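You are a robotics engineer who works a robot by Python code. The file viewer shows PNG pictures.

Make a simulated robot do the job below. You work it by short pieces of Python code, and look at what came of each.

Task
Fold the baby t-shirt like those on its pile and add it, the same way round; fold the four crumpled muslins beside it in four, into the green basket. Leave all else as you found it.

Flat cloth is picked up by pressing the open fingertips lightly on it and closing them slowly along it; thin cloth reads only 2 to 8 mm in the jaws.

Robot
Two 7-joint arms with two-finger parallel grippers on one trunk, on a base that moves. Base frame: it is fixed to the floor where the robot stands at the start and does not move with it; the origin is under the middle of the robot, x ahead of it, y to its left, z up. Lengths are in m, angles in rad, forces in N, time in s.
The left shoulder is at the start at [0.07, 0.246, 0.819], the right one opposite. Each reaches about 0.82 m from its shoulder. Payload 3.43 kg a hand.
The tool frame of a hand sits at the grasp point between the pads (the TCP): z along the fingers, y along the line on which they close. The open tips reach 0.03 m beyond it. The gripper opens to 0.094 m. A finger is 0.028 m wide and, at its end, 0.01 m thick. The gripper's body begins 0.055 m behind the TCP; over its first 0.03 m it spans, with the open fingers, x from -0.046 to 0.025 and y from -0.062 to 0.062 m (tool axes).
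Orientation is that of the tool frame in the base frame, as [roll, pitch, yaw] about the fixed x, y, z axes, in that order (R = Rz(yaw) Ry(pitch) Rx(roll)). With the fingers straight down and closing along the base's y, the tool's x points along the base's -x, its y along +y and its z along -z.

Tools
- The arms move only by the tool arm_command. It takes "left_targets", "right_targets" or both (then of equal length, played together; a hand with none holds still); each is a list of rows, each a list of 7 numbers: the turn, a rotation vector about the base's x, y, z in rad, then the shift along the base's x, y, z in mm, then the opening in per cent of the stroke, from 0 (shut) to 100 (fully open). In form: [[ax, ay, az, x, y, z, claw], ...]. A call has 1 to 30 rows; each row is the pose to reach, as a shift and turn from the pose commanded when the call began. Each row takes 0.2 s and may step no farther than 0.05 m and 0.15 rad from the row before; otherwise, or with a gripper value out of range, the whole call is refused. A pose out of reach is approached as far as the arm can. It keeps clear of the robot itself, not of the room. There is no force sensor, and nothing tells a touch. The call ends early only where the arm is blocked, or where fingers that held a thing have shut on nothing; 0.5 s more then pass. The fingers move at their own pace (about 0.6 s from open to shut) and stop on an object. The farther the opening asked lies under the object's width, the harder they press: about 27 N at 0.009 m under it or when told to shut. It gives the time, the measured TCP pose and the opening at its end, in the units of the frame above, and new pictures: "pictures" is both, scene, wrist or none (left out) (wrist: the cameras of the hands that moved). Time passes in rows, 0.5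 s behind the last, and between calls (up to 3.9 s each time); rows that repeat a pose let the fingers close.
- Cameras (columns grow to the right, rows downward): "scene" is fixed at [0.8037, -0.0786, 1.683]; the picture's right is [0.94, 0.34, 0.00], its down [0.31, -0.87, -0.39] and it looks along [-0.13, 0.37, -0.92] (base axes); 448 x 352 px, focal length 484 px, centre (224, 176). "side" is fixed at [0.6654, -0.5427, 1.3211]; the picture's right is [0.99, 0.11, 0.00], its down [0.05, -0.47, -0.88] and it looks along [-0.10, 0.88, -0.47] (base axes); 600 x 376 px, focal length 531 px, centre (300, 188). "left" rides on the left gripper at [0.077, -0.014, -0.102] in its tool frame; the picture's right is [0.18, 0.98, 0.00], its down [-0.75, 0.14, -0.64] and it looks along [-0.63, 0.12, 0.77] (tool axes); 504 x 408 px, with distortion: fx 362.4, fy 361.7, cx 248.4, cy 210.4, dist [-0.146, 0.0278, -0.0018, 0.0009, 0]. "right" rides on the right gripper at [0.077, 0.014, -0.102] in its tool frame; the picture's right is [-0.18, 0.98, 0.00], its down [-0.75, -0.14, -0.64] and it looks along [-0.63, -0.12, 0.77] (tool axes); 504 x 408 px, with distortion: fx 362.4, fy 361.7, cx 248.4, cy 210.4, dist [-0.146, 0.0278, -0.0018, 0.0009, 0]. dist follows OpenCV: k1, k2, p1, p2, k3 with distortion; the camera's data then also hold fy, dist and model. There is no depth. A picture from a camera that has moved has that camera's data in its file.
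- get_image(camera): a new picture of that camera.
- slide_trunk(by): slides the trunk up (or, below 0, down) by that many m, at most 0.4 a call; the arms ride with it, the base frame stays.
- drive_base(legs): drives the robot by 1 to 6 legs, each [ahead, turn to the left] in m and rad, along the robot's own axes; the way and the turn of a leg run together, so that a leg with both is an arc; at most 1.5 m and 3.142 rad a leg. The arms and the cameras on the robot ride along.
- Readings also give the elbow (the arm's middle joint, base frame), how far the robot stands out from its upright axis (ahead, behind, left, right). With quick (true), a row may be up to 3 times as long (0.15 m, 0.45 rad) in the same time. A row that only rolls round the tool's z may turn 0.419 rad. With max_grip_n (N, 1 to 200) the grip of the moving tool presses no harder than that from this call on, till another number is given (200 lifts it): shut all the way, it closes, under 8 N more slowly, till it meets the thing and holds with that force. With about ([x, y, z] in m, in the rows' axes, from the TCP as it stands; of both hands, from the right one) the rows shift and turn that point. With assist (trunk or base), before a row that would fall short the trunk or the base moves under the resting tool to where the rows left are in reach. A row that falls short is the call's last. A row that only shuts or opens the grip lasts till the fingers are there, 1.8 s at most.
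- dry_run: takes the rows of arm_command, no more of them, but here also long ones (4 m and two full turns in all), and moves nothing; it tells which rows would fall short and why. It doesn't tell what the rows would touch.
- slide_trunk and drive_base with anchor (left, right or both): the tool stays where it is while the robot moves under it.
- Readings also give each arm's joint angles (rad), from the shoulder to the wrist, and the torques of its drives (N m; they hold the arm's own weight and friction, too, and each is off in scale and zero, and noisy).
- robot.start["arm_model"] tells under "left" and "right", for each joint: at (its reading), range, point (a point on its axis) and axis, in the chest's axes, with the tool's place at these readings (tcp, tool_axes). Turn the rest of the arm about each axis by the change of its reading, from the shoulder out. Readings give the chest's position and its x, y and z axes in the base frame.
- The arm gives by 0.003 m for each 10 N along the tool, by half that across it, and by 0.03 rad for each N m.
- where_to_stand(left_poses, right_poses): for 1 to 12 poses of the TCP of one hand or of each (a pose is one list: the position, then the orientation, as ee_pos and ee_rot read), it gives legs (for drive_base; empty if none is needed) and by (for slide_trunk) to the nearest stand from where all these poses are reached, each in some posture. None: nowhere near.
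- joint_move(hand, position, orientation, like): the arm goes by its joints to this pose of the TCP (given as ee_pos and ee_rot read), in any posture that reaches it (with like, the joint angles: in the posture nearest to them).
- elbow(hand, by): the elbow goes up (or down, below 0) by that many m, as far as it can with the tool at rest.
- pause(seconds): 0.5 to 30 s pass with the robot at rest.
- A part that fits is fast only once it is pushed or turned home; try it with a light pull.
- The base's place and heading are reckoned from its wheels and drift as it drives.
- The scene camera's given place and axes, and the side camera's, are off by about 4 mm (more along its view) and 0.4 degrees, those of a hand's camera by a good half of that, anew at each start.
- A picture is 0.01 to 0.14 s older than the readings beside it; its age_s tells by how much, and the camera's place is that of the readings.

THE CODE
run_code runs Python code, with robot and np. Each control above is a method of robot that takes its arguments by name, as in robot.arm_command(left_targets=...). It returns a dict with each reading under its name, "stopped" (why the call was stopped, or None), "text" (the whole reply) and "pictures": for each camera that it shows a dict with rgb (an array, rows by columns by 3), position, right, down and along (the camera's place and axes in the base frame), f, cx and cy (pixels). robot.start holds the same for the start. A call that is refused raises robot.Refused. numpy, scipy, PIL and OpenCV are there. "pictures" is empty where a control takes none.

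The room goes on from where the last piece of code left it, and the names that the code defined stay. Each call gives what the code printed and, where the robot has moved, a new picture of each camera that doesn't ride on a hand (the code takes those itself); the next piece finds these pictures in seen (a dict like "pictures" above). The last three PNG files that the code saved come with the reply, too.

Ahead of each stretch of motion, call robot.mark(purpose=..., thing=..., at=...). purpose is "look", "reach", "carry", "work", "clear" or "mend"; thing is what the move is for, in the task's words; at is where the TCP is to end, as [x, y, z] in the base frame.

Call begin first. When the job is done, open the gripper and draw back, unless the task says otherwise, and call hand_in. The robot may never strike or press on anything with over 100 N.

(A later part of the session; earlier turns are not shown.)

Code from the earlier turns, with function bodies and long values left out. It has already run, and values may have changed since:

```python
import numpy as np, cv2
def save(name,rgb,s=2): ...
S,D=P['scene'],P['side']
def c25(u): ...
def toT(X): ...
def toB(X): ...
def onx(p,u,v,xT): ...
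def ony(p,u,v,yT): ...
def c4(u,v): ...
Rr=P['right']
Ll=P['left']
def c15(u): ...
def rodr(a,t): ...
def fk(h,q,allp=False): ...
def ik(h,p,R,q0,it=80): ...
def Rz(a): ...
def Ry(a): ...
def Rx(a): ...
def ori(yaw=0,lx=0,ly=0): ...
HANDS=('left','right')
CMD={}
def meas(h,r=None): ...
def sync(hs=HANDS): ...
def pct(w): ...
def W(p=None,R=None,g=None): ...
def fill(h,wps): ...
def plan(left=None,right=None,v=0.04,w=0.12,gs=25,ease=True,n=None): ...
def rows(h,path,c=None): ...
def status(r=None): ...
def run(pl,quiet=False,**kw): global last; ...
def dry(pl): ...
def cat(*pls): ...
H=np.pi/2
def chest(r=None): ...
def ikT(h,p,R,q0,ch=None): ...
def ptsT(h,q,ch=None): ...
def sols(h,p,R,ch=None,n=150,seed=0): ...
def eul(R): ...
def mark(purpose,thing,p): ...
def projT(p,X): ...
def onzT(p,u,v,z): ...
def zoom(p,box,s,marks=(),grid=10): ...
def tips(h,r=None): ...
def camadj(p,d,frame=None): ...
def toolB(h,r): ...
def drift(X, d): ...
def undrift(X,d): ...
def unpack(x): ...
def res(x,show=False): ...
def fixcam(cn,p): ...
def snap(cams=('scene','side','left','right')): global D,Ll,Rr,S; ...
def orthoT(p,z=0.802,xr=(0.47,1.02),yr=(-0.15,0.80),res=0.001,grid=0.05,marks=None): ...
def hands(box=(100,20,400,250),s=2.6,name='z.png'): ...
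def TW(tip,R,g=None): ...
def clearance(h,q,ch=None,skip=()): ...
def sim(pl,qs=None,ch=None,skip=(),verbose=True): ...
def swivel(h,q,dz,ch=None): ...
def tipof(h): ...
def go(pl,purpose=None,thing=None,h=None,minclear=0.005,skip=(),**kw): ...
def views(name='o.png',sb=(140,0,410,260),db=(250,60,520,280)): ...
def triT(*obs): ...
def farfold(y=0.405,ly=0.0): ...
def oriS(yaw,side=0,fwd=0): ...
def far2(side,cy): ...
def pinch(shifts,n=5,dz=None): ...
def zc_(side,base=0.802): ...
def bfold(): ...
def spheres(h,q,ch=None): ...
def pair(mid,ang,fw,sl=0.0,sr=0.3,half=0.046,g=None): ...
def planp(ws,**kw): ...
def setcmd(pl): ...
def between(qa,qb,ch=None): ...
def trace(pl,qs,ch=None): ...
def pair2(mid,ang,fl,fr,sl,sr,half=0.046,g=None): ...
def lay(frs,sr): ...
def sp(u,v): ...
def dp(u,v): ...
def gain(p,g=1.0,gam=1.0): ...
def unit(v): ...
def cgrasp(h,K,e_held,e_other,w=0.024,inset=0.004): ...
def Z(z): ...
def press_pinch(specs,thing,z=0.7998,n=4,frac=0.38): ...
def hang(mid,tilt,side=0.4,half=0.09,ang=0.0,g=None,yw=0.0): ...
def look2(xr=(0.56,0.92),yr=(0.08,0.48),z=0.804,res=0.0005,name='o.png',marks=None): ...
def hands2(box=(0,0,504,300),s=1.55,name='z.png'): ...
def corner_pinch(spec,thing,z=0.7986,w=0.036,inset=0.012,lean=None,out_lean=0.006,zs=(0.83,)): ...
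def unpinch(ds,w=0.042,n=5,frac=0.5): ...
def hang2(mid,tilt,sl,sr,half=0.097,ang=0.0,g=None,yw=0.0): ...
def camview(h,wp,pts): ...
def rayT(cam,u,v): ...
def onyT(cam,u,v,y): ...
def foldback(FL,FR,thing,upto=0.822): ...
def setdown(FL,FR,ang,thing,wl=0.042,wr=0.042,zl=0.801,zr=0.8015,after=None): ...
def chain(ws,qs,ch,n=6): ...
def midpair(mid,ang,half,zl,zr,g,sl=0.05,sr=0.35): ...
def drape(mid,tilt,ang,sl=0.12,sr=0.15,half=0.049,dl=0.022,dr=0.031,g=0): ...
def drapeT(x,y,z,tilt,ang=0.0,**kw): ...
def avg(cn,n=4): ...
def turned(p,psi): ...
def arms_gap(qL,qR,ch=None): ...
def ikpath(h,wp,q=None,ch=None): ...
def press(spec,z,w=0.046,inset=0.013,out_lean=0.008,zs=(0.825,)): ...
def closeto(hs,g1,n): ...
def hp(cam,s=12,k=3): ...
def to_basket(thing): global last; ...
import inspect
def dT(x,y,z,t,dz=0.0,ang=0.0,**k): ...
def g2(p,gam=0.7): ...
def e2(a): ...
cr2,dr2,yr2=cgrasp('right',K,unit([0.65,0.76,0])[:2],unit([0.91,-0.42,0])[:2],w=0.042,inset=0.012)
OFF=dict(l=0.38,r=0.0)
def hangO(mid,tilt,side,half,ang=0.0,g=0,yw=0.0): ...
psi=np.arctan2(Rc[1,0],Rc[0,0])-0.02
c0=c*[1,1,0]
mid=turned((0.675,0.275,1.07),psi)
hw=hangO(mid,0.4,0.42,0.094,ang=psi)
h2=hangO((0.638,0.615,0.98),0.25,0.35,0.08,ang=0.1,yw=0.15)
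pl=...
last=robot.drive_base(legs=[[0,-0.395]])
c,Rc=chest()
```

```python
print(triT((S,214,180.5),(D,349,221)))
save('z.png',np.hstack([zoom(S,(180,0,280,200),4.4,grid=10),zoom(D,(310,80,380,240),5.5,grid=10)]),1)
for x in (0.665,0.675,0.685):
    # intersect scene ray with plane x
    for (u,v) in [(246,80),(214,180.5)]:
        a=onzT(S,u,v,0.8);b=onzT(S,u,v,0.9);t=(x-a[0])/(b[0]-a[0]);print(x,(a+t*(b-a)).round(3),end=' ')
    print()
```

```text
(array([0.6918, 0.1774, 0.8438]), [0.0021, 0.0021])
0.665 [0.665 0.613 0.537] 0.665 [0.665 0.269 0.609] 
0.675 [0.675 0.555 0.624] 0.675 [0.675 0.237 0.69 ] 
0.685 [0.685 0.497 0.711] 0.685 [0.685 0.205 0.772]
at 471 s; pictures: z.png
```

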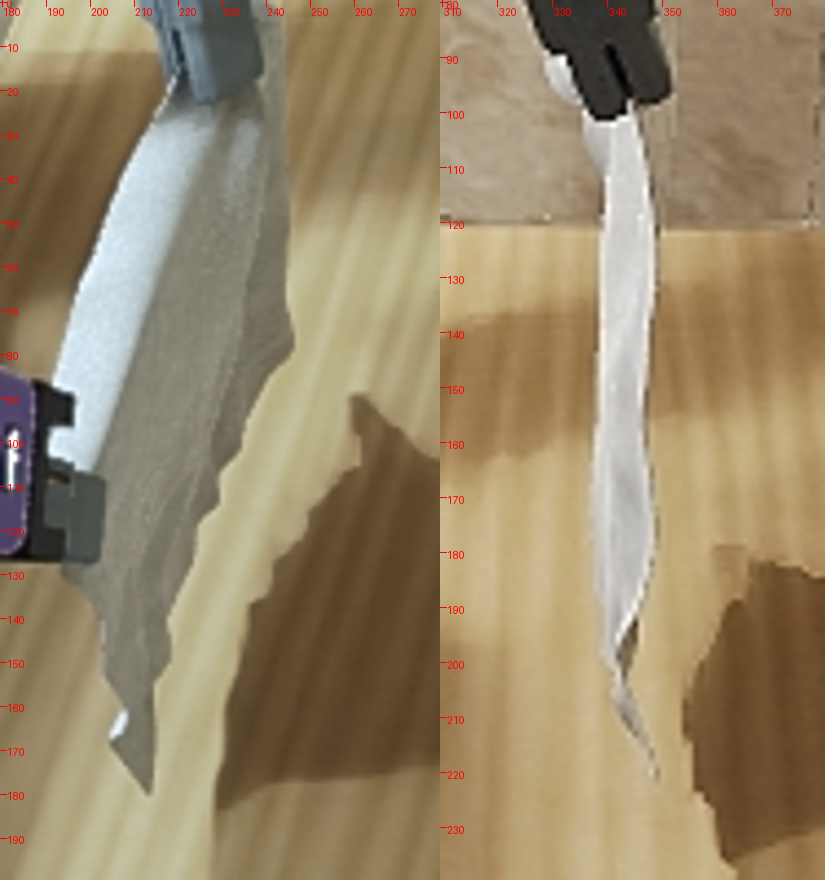

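```python
ym=0.268
ws=[hangO((0.66,ym,1.034),0.4,0.42,0.096),hangO((0.718,ym,1.012),0.45,0.38,0.098),hangO((0.782,ym,0.96),0.52,0.3,0.099,yw=0.1),hangO((0.842,ym,0.89),0.6,0.2,0.1,yw=0.2)]
go(planp(ws,v=0.026),'work','white muslin')
snap();views('o.png',sb=(140,0,410,260),db=(250,60,520,280));hands2(box=(0,0,504,330));look2(name='l.png')
```

```text
left end q [ 2.06  0.54  1.04  1.88 -1.57 -0.99 -0.47] max ik err 0.0 elbow [0.57 0.69 1.17] clear (0.011, 'shelf', 'cam', 7)
right end q [ 1.52  0.96  1.64  2.   -1.64 -1.34 -0.32] max ik err 0.0 elbow [ 0.53 -0.15  1.06] clear (0.045, 'pile', 'body', 11)
between arms (0.139, 'body', 'box', 11)
left T [0.8232 0.3682 0.9155] err mm [-2.2 -5.7  1.2] rot err 0.028 w 0.0026 q [ 2.05  0.55  1.05  1.89 -1.58 -0.97 -0.47] elb [0.57 0.69 1.17]
right T [0.823  0.1678 0.9157] err mm [-2.4  5.8  1.4] rot err 0.022 w 0.0016 q [ 1.52  0.96  1.64  2.   -1.64 -1.32 -0.33] elb [ 0.53 -0.15  1.06]
chest [0.263 0.314 1.065] t 475.2 stopped None
at 475 s; pictures: scene, side, o.png, z.png, l.png
```

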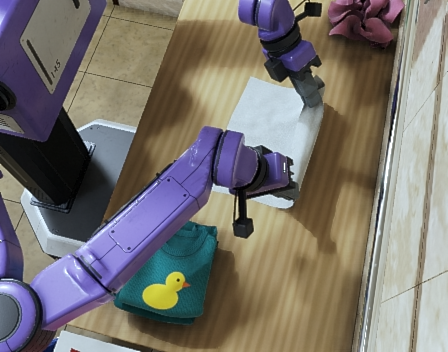

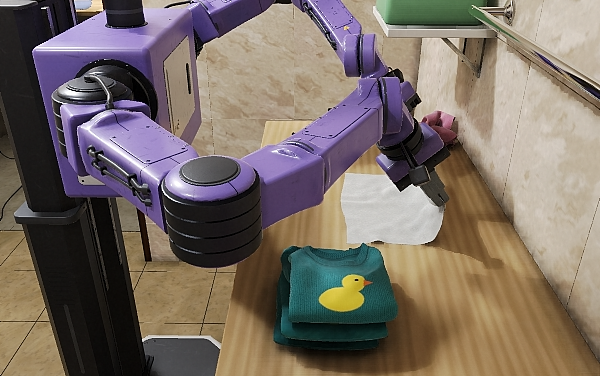

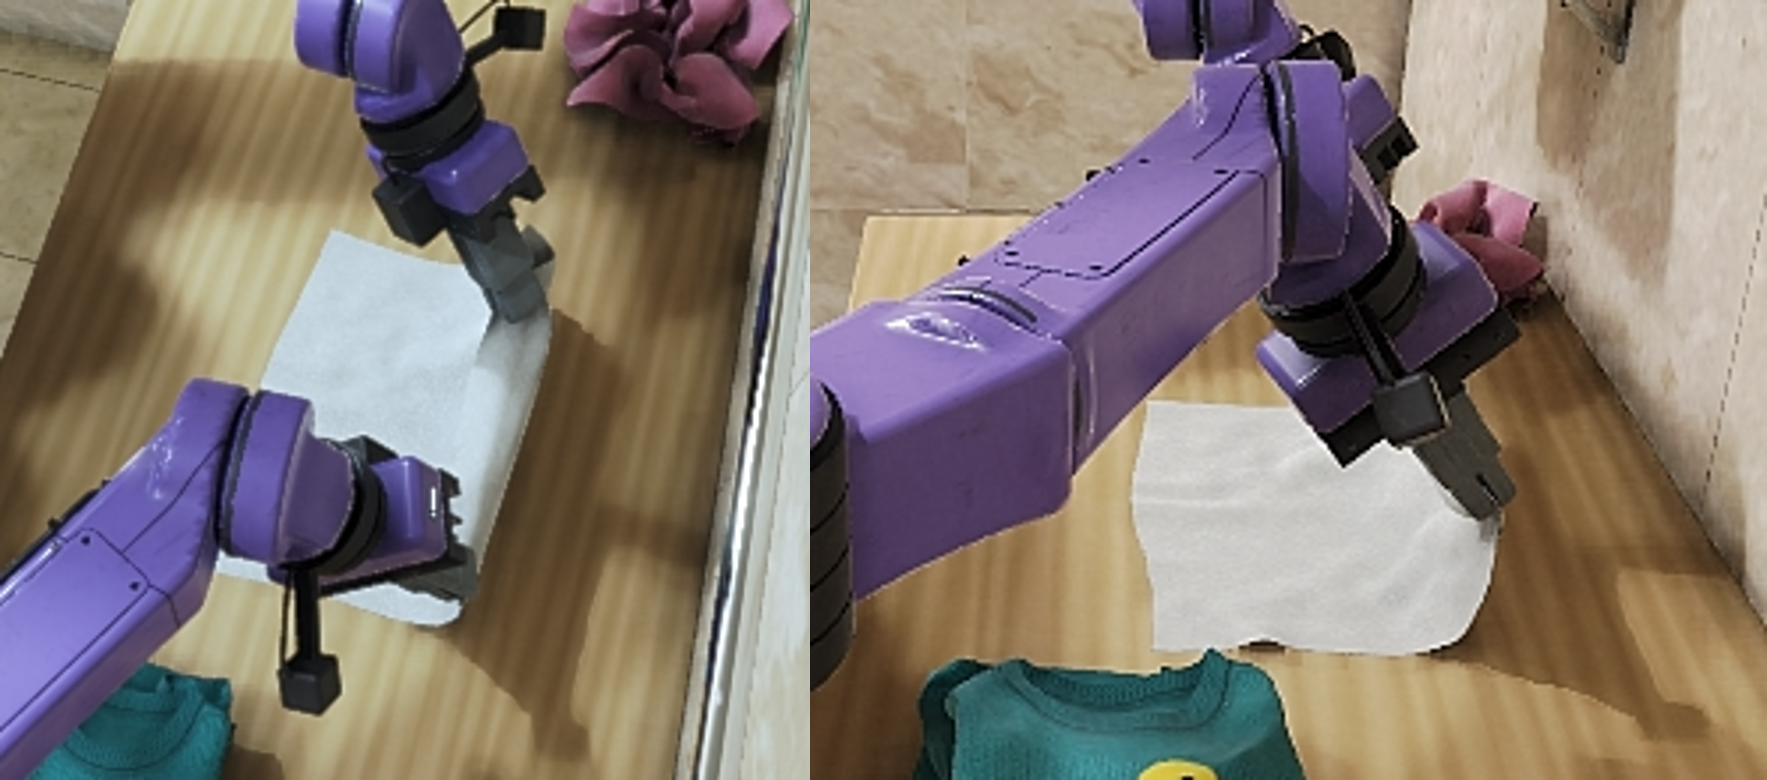

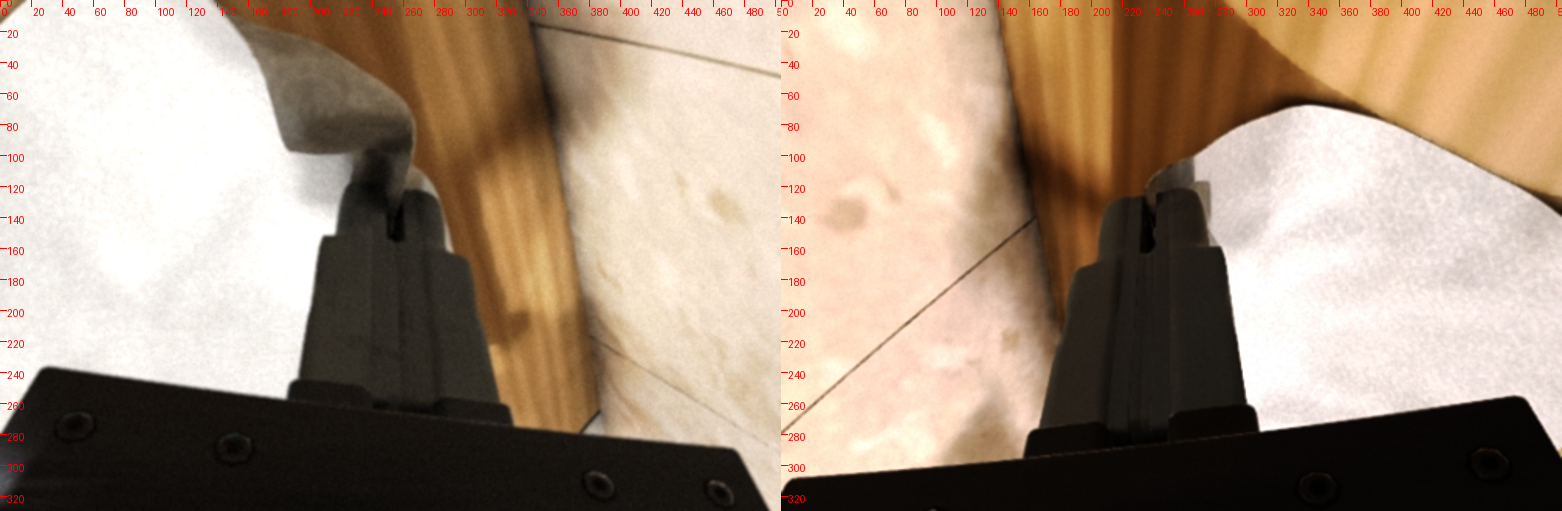

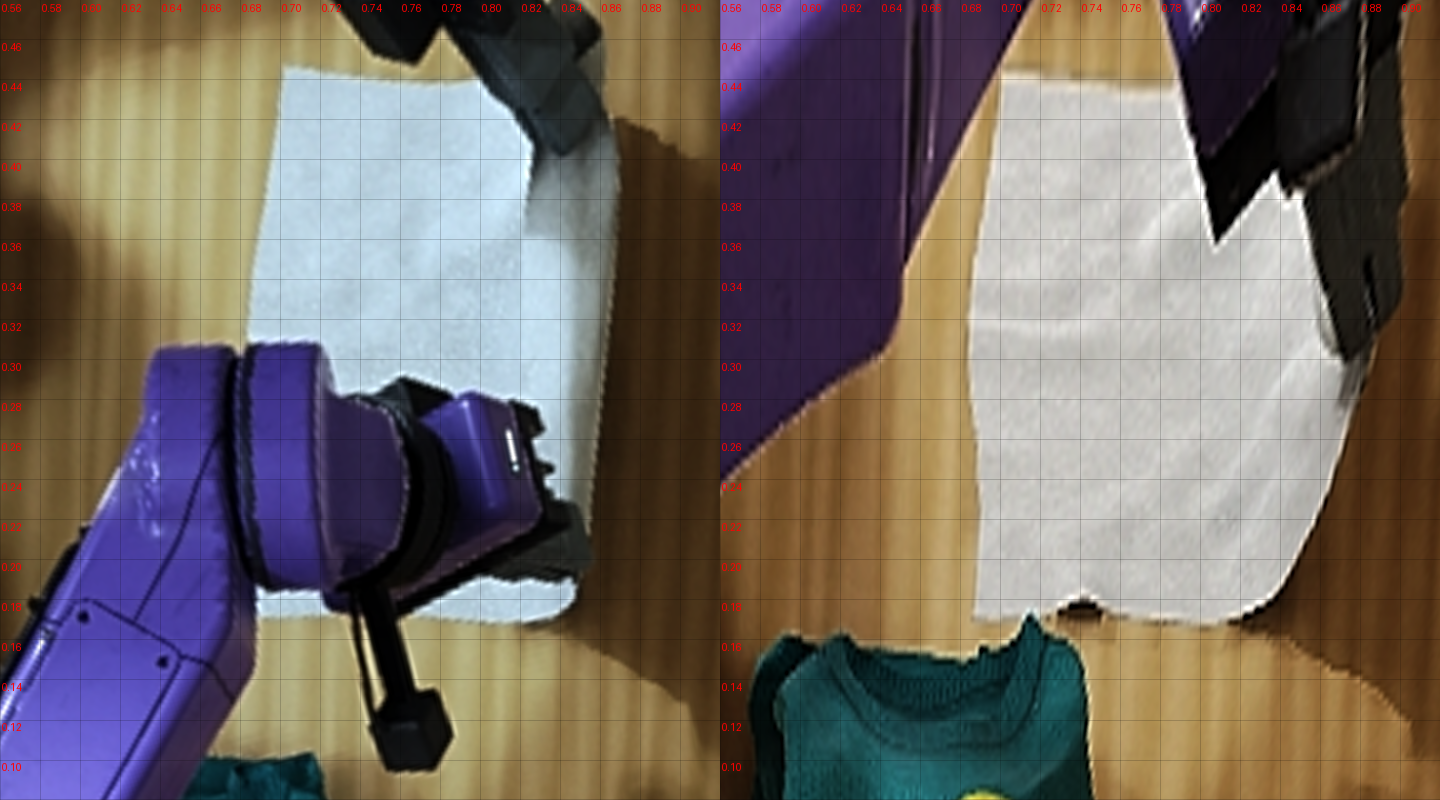

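```python
save('z.png',np.hstack([zoom(gain(S,1.1,1.3),(270,50,340,130),10,grid=10),zoom(gain(Ll,1.3,1.0),(120,0,320,160),5,grid=10)]),1)
for h in HANDS:
    p,R=meas(h);print(h,(p+0.03*R[:,2]).round(4))
for z in (0.85,0.87,0.89): print(z,onzT(Ll,183,95,z).round(3),onzT(Ll,265,80,z).round(3),onzT(Ll,215,100,z).round(3),projT(S,onzT(Ll,183,95,z)).round(1),projT(S,onzT(Ll,265,80,z)).round(1))
```

```text
left [0.8397 0.3614 0.8914]
right [0.8394 0.1744 0.8915]
0.85 [0.84  0.376 0.85 ] [0.883 0.352 0.85 ] [0.852 0.363 0.85 ] [310.9 106. ] [330.2 121.2]
0.87 [0.835 0.388 0.87 ] [0.872 0.366 0.87 ] [0.845 0.376 0.87 ] [311.   95.4] [328.  108.6]
0.89 [0.829 0.399 0.89 ] [0.861 0.381 0.89 ] [0.839 0.389 0.89 ] [311.1  84.4] [325.6  95.6]
at 475 s; pictures: z.png
```

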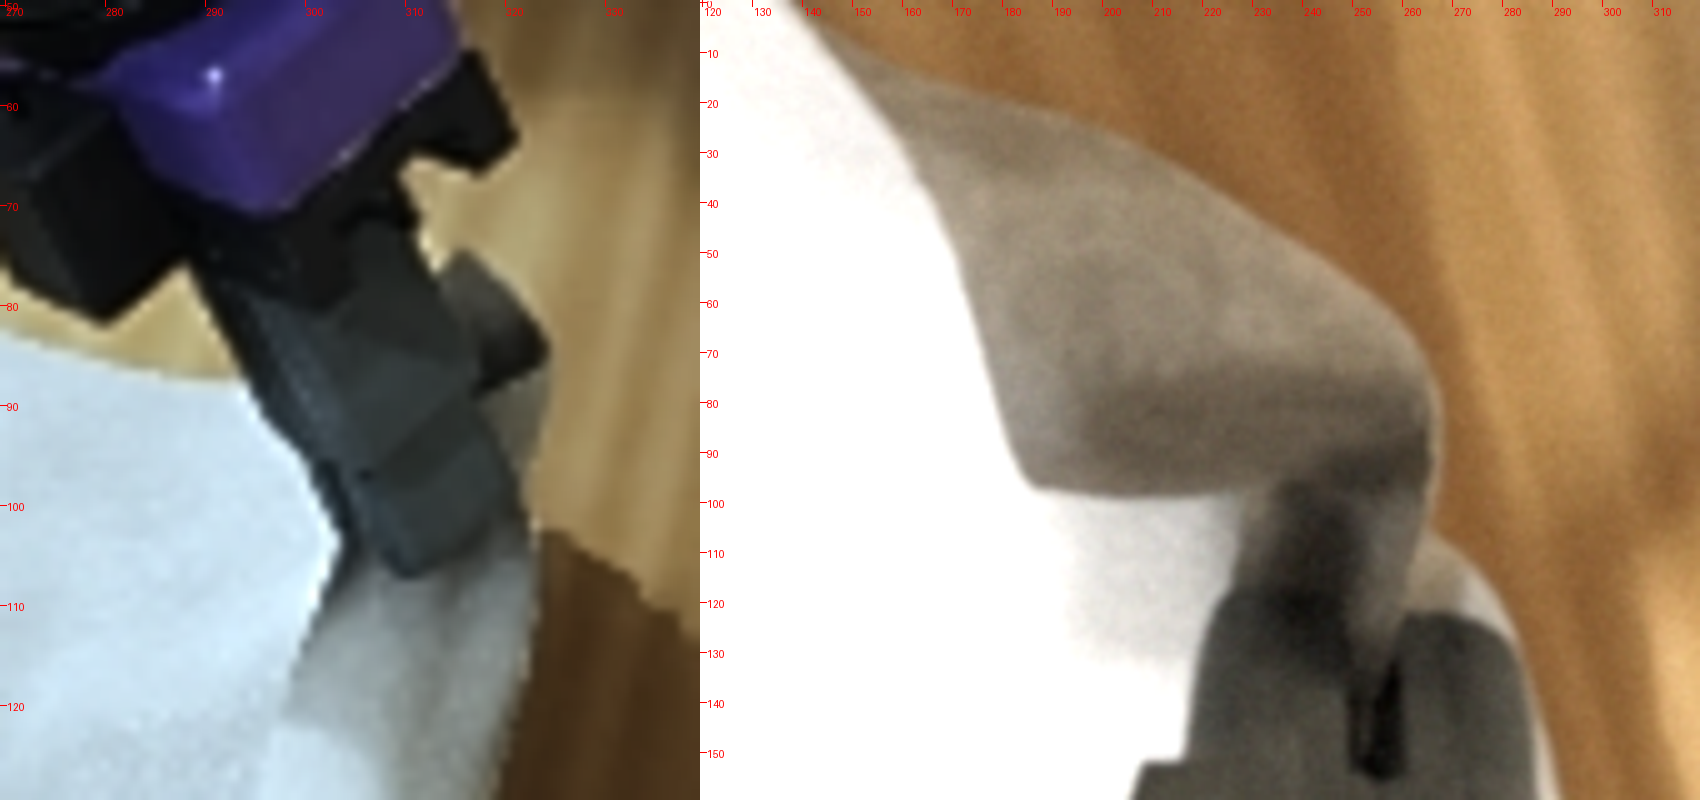

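```python
def fb(FL,FR,steps=(0,1,2),zs=(0.873,0.843,0.822)):
    FL=np.array(list(FL)+[0.]);FR=np.array(list(FR)+[0.]);mid=(FL+FR)/2;u=FL-FR;half=np.linalg.norm(u)/2;ang=np.arctan2(-u[0],u[1]);f=Rz(ang)@np.array([1.,0,0])
    ws=[hangO(mid+0.070*f+Z(zs[0]),0.42,0.14,half+0.002,ang=ang,g=0,yw=0.35),hangO(mid+0.039*f+Z(zs[1]),0.17,0.05,half+0.001,ang=ang,g=0,yw=0.6),hangO(mid+0.013*f+Z(zs[2]),-0.03,0.0,half,ang=ang,g=0,yw=0.75)]
    return [ws[i] for i in steps],ang
FL=(0.750,0.376);FR=(0.739,0.196)
ws,ang=fb(FL,FR,(0,1),zs=(0.875,0.848,0.822))
go(planp(ws,v=0.02),'work','white muslin')
snap();views('o.png',sb=(180,20,400,240),db=(300,110,490,270));hands2(box=(0,0,504,330));look2(xr=(0.62,0.92),yr=(0.12,0.5),name='l.png')
```

```text
left end q [ 1.99  0.43  1.08  1.71 -0.98 -1.31 -1.09] max ik err 0.0 elbow [0.59 0.66 1.16] clear (0.026, 'shelf', 'fore', 4)
right end q [ 1.59  0.75  1.54  1.86 -1.16 -1.74 -0.45] max ik err 0.0 elbow [ 0.57 -0.1   1.07] clear (0.05, 'pile', 'body', 0)
between arms (0.07, 'body', 'body', 5)
left T [0.7834 0.3749 0.879 ] err mm [-0.6 -1.6  1.5] rot err 0.013 w 0.0026 q [ 1.99  0.44  1.09  1.71 -0.99 -1.31 -1.09] elb [0.58 0.66 1.16]
right T [0.7722 0.1922 0.8787] err mm [-0.6  0.8  1.2] rot err 0.009 w 0.0016 q [ 1.6   0.75  1.55  1.87 -1.16 -1.73 -0.45] elb [ 0.57 -0.11  1.07]
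chest [0.263 0.314 1.065] t 477.0 stopped None
at 477 s; pictures: scene, side, o.png, z.png, l.png
```

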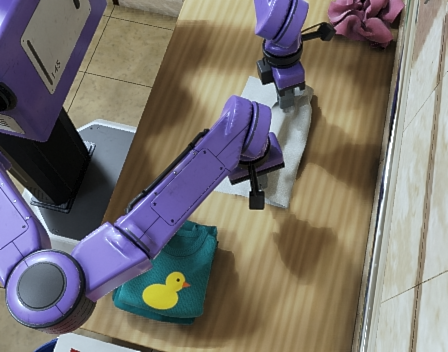

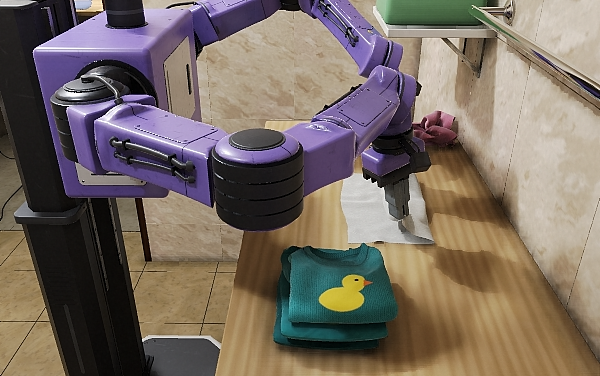

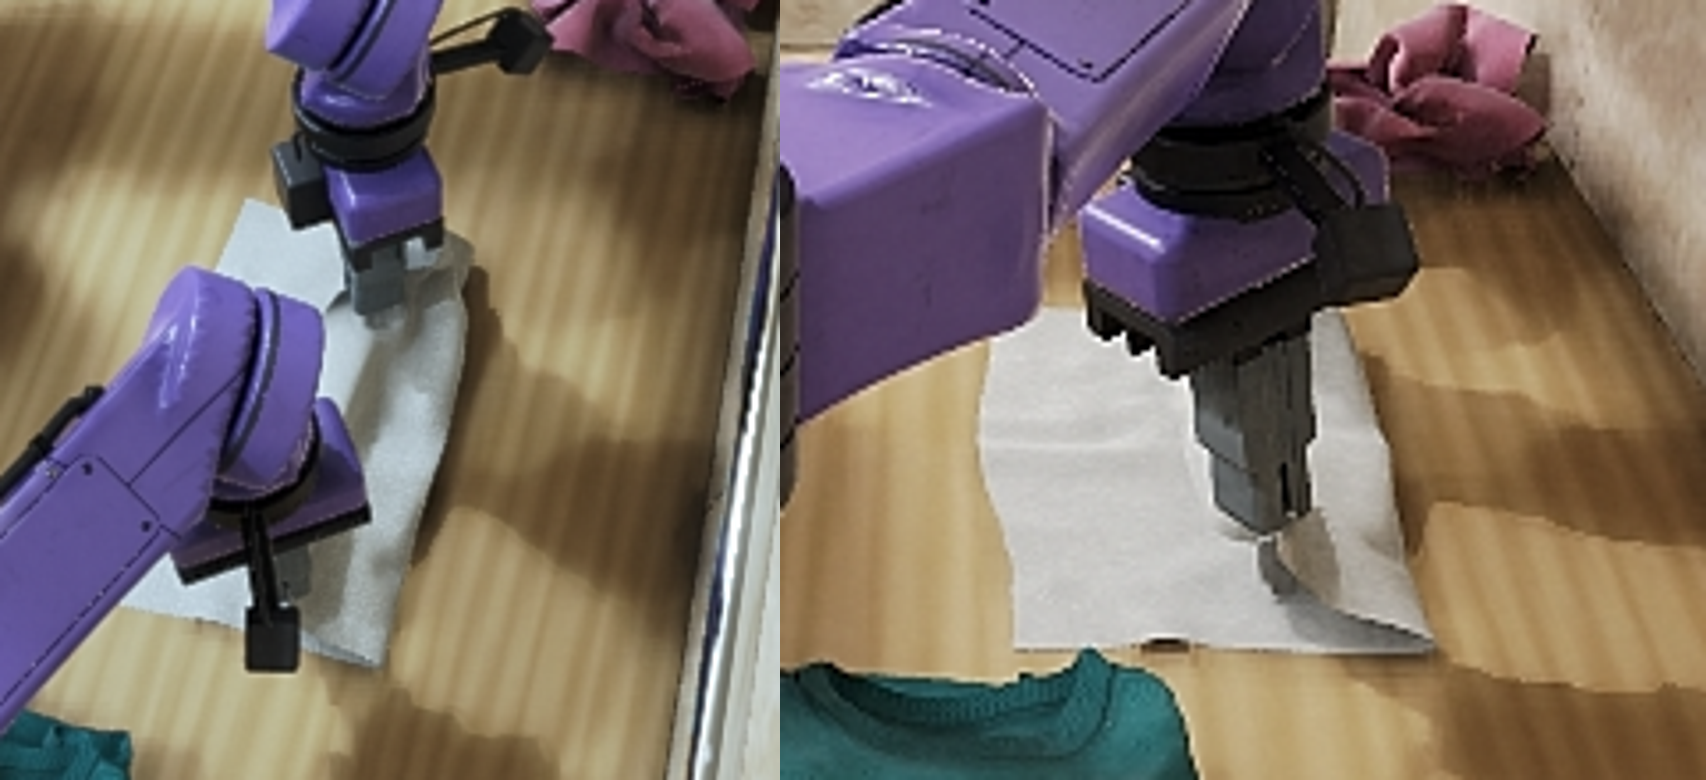

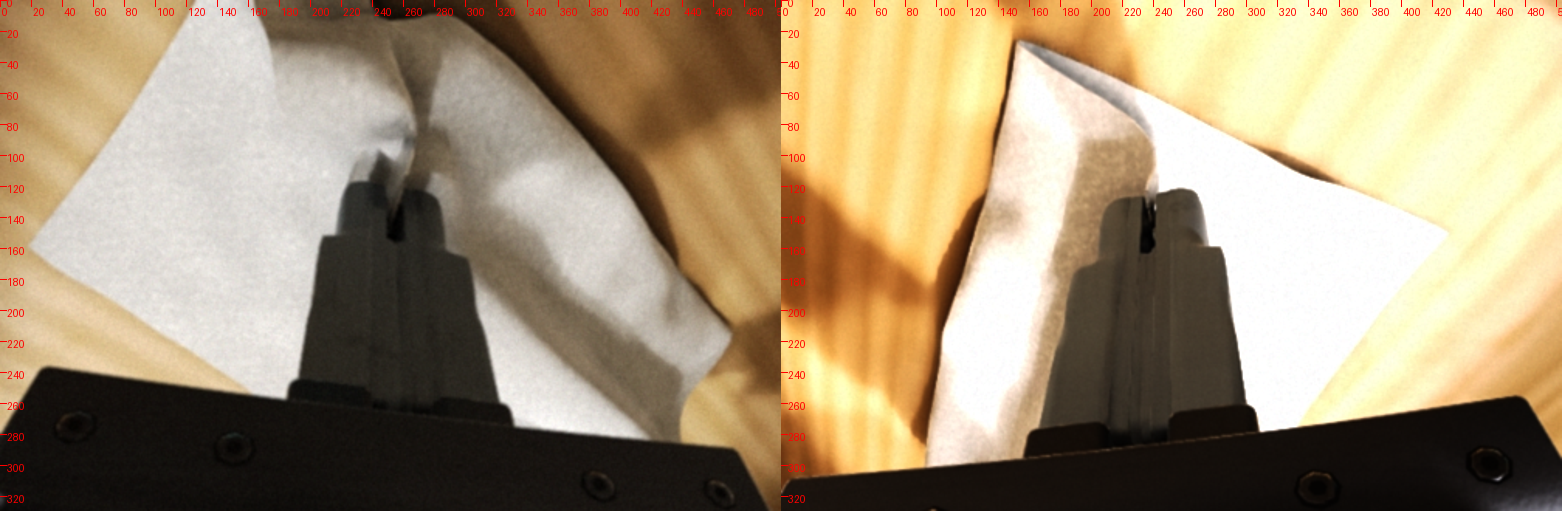

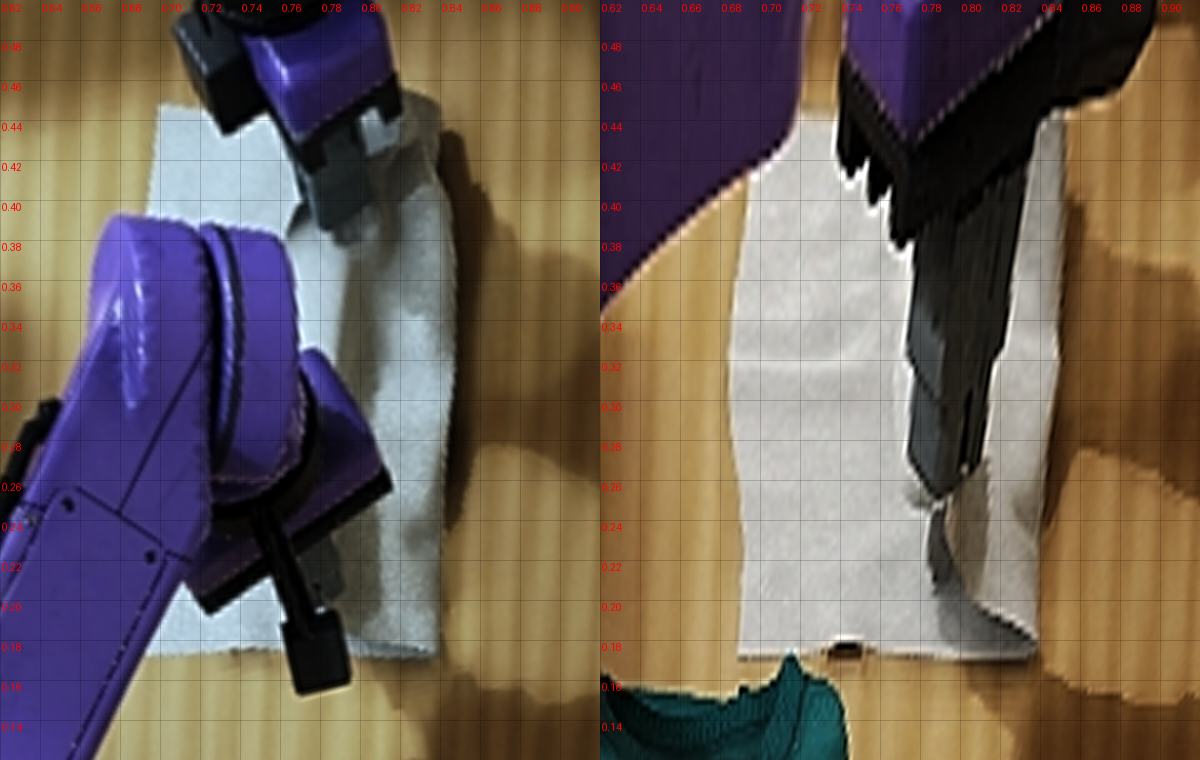

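```python
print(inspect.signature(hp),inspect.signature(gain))
def stretch(p,lo,hi):
    q=dict(p);q['rgb']=np.clip((p['rgb'].astype(float)-lo)*255/(hi-lo),0,255).astype(np.uint8);return q
save('z.png',zoom(stretch(Ll,60,230),(110,0,330,180),5.5,grid=10),1)
save('o.png',zoom(stretch(S,20,200),(260,60,330,130),12,grid=10),1)
```

```text
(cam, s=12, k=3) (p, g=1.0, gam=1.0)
at 477 s; pictures: z.png, o.png
```

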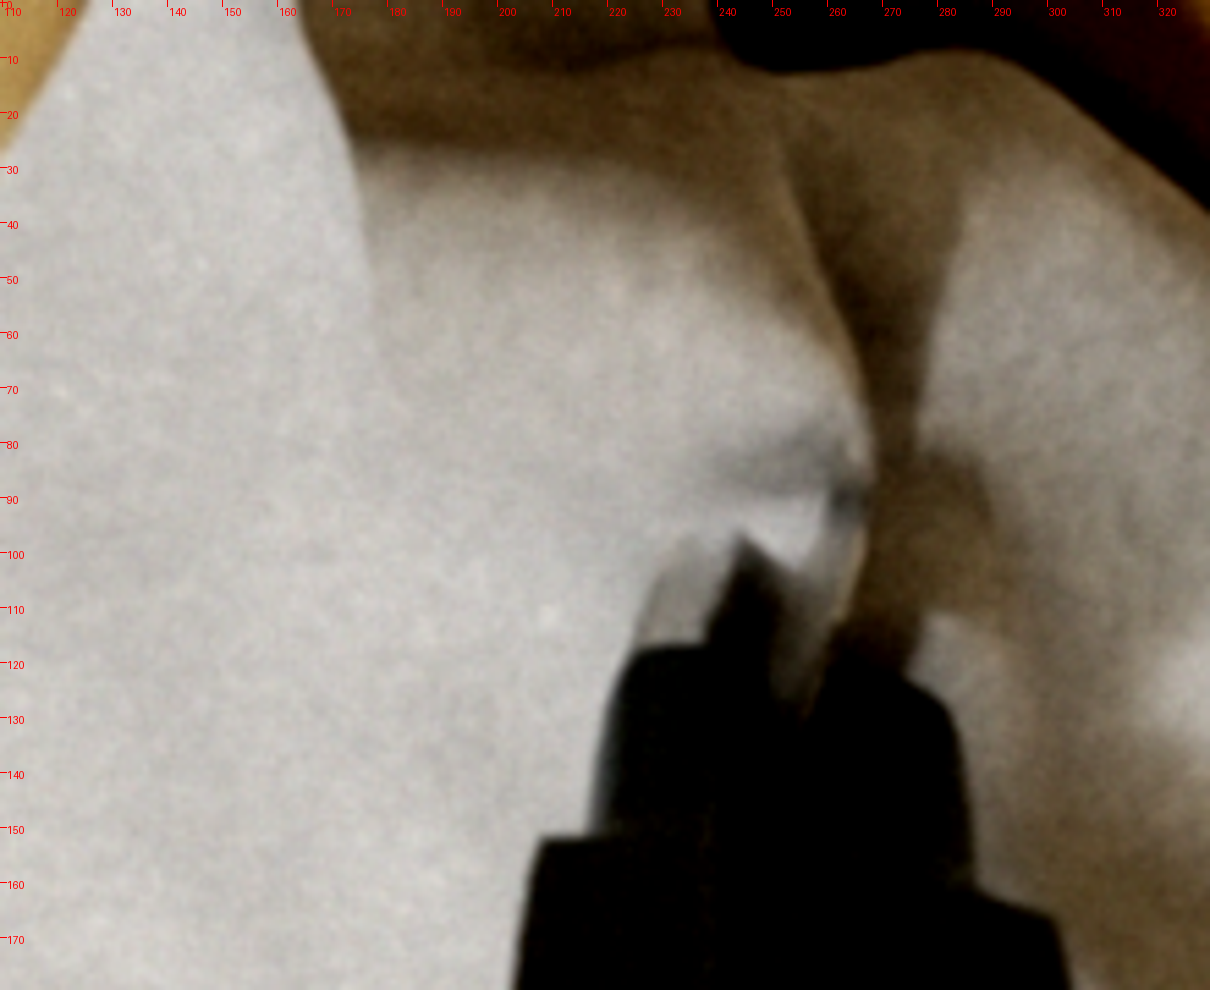

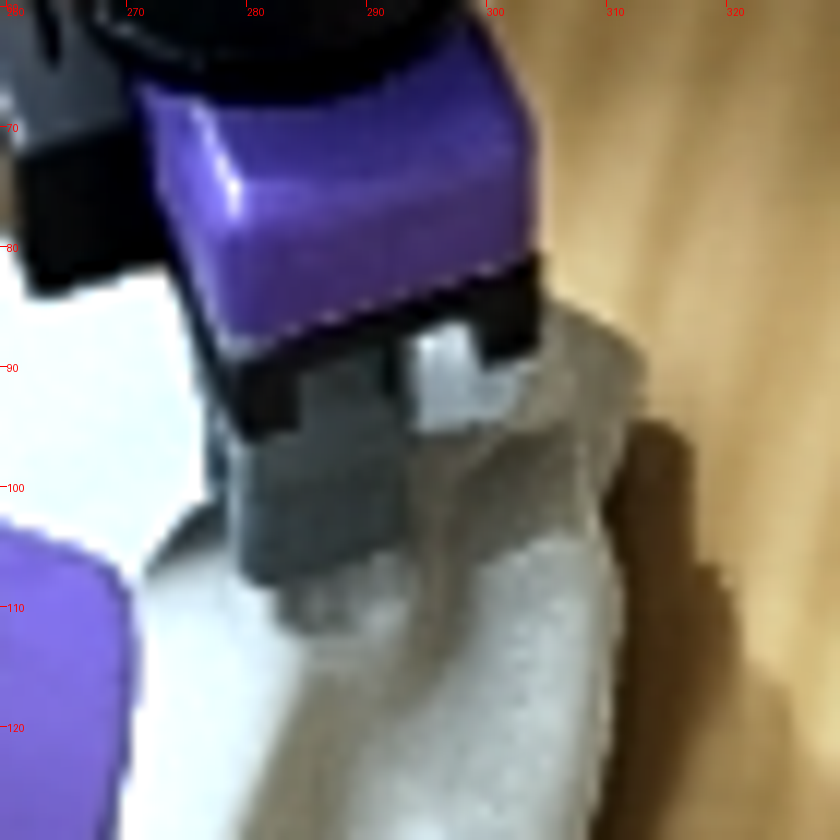

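```python
FL=(0.745,0.377);FR=(0.739,0.198)
ws,ang=fb(FL,FR,(2,))
mid=np.array([(FL[0]+FR[0])/2,(FL[1]+FR[1])/2,0]);half=np.hypot(FL[0]-FR[0],FL[1]-FR[1])/2
ws.append(hangO(mid+[0.004,0,0.811],0.0,0.0,half,ang=ang,g=0,yw=0.76))
go(planp(ws,v=0.016),'work','white muslin')
snap();hands2(box=(0,0,504,330));look2(xr=(0.62,0.92),yr=(0.12,0.5),name='l.png')
save('o.png',np.hstack([orthoT(hp(Ll),0.806,(0.66,0.86),(0.3,0.48),0.00025,0.02),orthoT(hp(Rr),0.806,(0.66,0.86),(0.14,0.32),0.00025,0.02)]),1)
```

```text
left end q [ 1.92  0.4   1.07  1.7  -0.87 -1.41 -1.19] max ik err 0.0 elbow [0.59 0.65 1.15] clear (0.022, 'shelf', 'fore', 1)
right end q [ 1.55  0.7   1.51  1.83 -1.04 -1.81 -0.59] max ik err 0.0 elbow [ 0.58 -0.09  1.06] clear (0.043, 'pile', 'body', 3)
between arms (0.053, 'body', 'body', 2)
left T [0.7487 0.3762 0.8429] err mm [-0.3 -0.8  1.9] rot err 0.013 w 0.0026 q [ 1.93  0.41  1.08  1.7  -0.86 -1.41 -1.2 ] elb [0.59 0.65 1.15]
right T [0.7422 0.1993 0.8442] err mm [-0.8  1.3  3.2] rot err 0.012 w 0.0016 q [ 1.56  0.7   1.51  1.84 -1.03 -1.8  -0.59] elb [ 0.58 -0.09  1.06]
chest [0.263 0.314 1.062] t 478.3 stopped None
at 478 s; pictures: scene, side, z.png, l.png, o.png
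```

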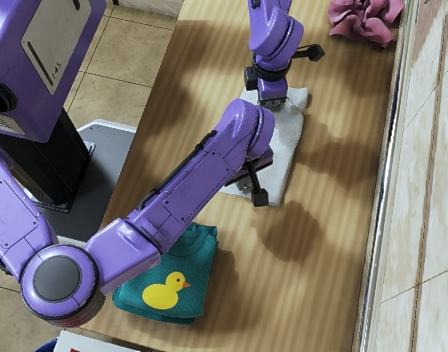

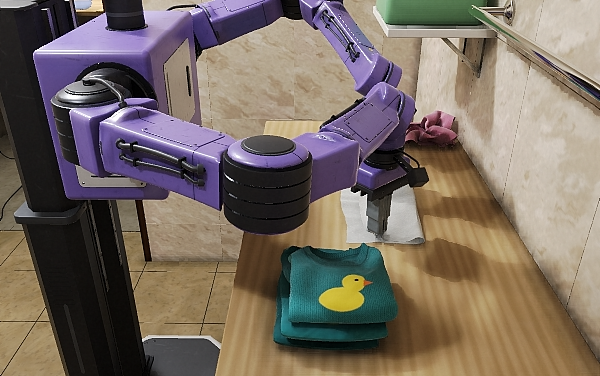

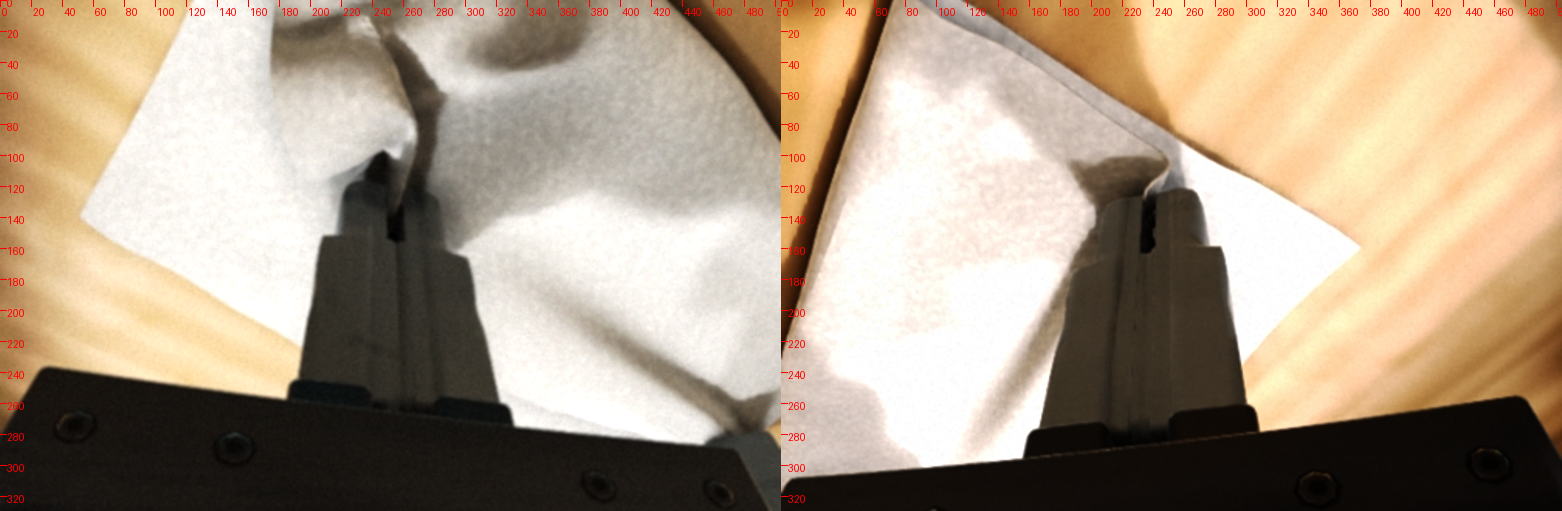

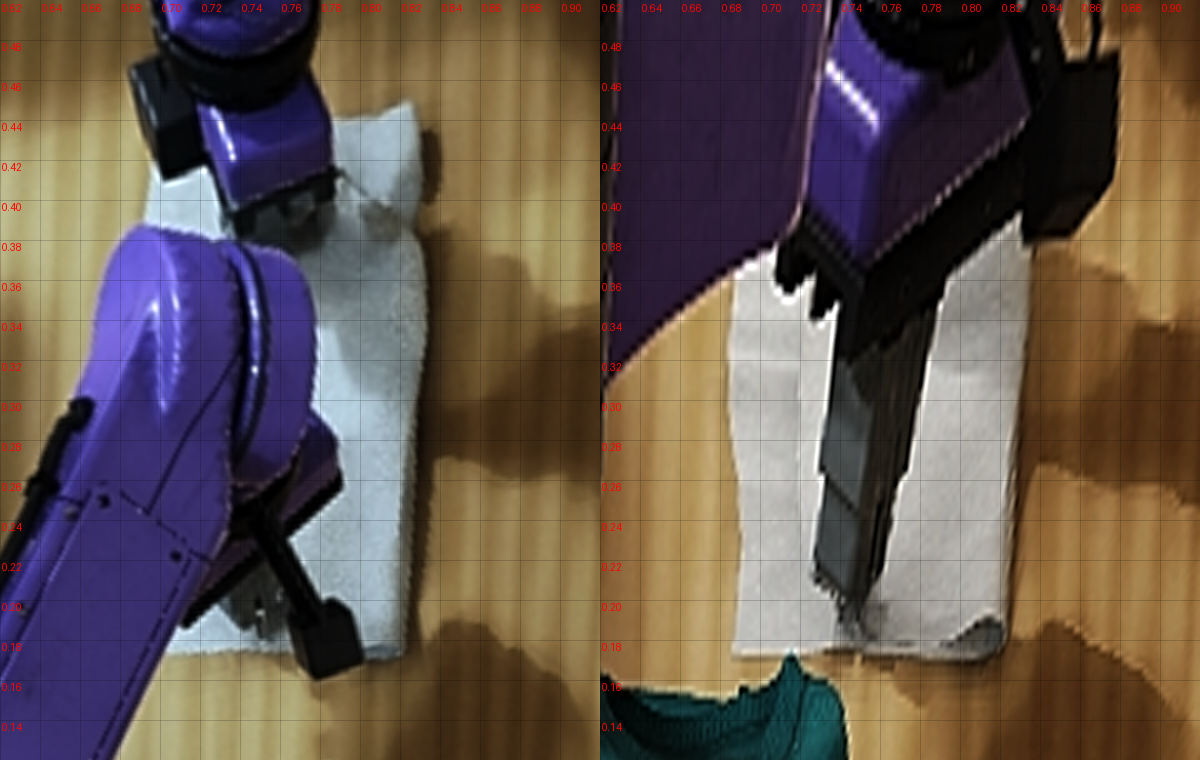

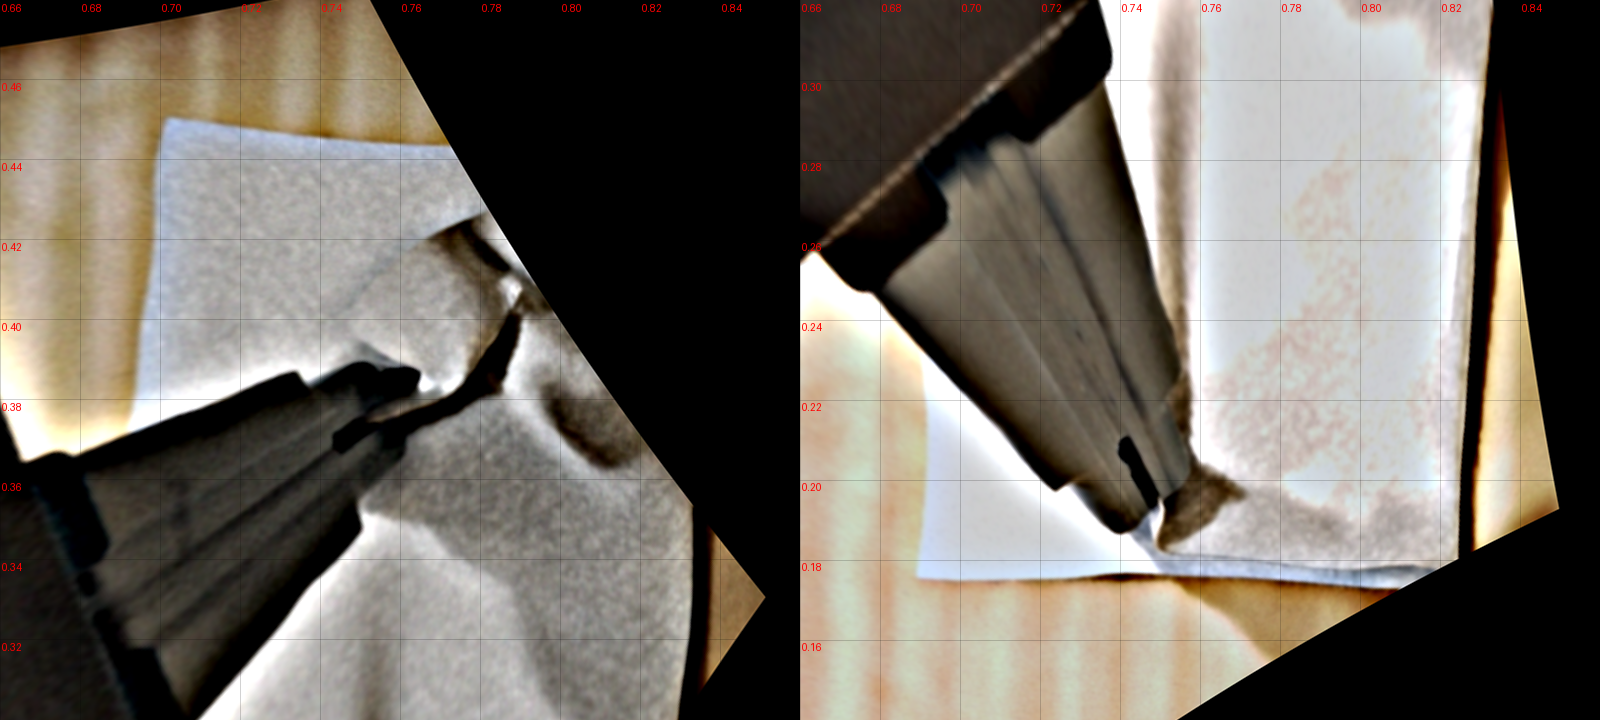

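```python
def setdown2(FL,FR,ang,thing,wl=0.042,wr=0.042,zl=0.8013,zr=0.8023,after=None):
    Zr=Rz(ang);f=Zr@np.array([1.,0,0]);al=0.76+OFF['l'];ar=0.77+OFF['r']
    dL=Zr@np.array([np.cos(al),-np.sin(al),0]);dR=Zr@np.array([np.cos(ar),np.sin(ar),0])
    RL=Zr@ori(-H-al,-0.004,0.004);RR=Zr@ori(H+ar,-0.004,-0.004)
    FL=np.array(list(FL)+[0.]);FR=np.array(list(FR)+[0.])
    p1=plan(left=[TW(FL+0.002*f+Z(0.808),RL,0),TW(FL+Z(zl),RL,0)],right=[TW(FR+0.002*f+Z(0.808),RR,0),TW(FR+Z(zr),RR,0)],v=0.008,ease=False)
    keep=dict(CMD);setcmd(p1)
    p2=unpinch({'left':dL},w=wl);p2.update(unpinch({'right':dR},w=wr));setcmd(p2)
    tl,tr=tipof('left'),tipof('right')
    a=after or ([TW(tl+[0,-0.01,0.07],Zr@ori(-H-0.85,0.1,0))],[TW(tr+[-0.005,0.0,0.07],Zr@ori(H+0.6,0.1,0))])
    p3=plan(left=[TW(tl+Z(0.015),RL)]+a[0],right=[TW(tr+Z(0.015),RR)]+a[1],v=0.03,ease=False)
    CMD.update(keep)
    go(cat(p1,p2,p3),'work',thing)
FL=(0.736,0.378);FR=(0.735,0.197)
aft=([TW((0.735,0.385,0.88),ori(-H-0.6,0.1,-0.1))],[TW((0.705,0.20,0.88),ori(H+0.5,0.1,0.1))])
setdown2(FL,FR,-0.03,'white muslin',wl=0.056,wr=0.04,zl=0.8013,zr=0.8015,after=aft)
snap();hands2(box=(0,0,504,330));look2(xr=(0.62,0.92),yr=(0.12,0.5),name='l.png')
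save('o.png',np.hstack([orthoT(hp(Ll),0.806,(0.66,0.86),(0.28,0.48),0.00025,0.02),orthoT(hp(Rr),0.806,(0.66,0.86),(0.14,0.34),0.00025,0.02)]),1)
```

```text
left end q [ 2.17  0.52  1.02  1.89 -0.82 -1.29 -0.65] max ik err 0.0001 elbow [0.56 0.69 1.2 ] clear (0.035, 'shelf', 'fore', 0)
right end q [ 1.7   0.86  1.55  2.09 -0.98 -1.77 -0.28] max ik err 0.0001 elbow [ 0.55 -0.13  1.09] clear (0.027, 'pile', 'body', 7)
between arms (0.055, 'body', 'body', 0)
left T [0.7321 0.3882 0.9098] err mm [0.1 0.2 0.1] rot err 0.003 w 0.056 q [ 2.18  0.52  1.01  1.9  -0.83 -1.28 -0.66] elb [0.56 0.69 1.2 ]
right T [0.7022 0.1975 0.9102] err mm [0.1 0.5 0.5] rot err 0.004 w 0.04 q [ 1.71  0.85  1.53  2.09 -0.98 -1.75 -0.28] elb [ 0.55 -0.13  1.09]
chest [0.263 0.314 1.064] t 481.9 stopped None
at 482 s; pictures: scene, side, z.png, l.png, o.png
```

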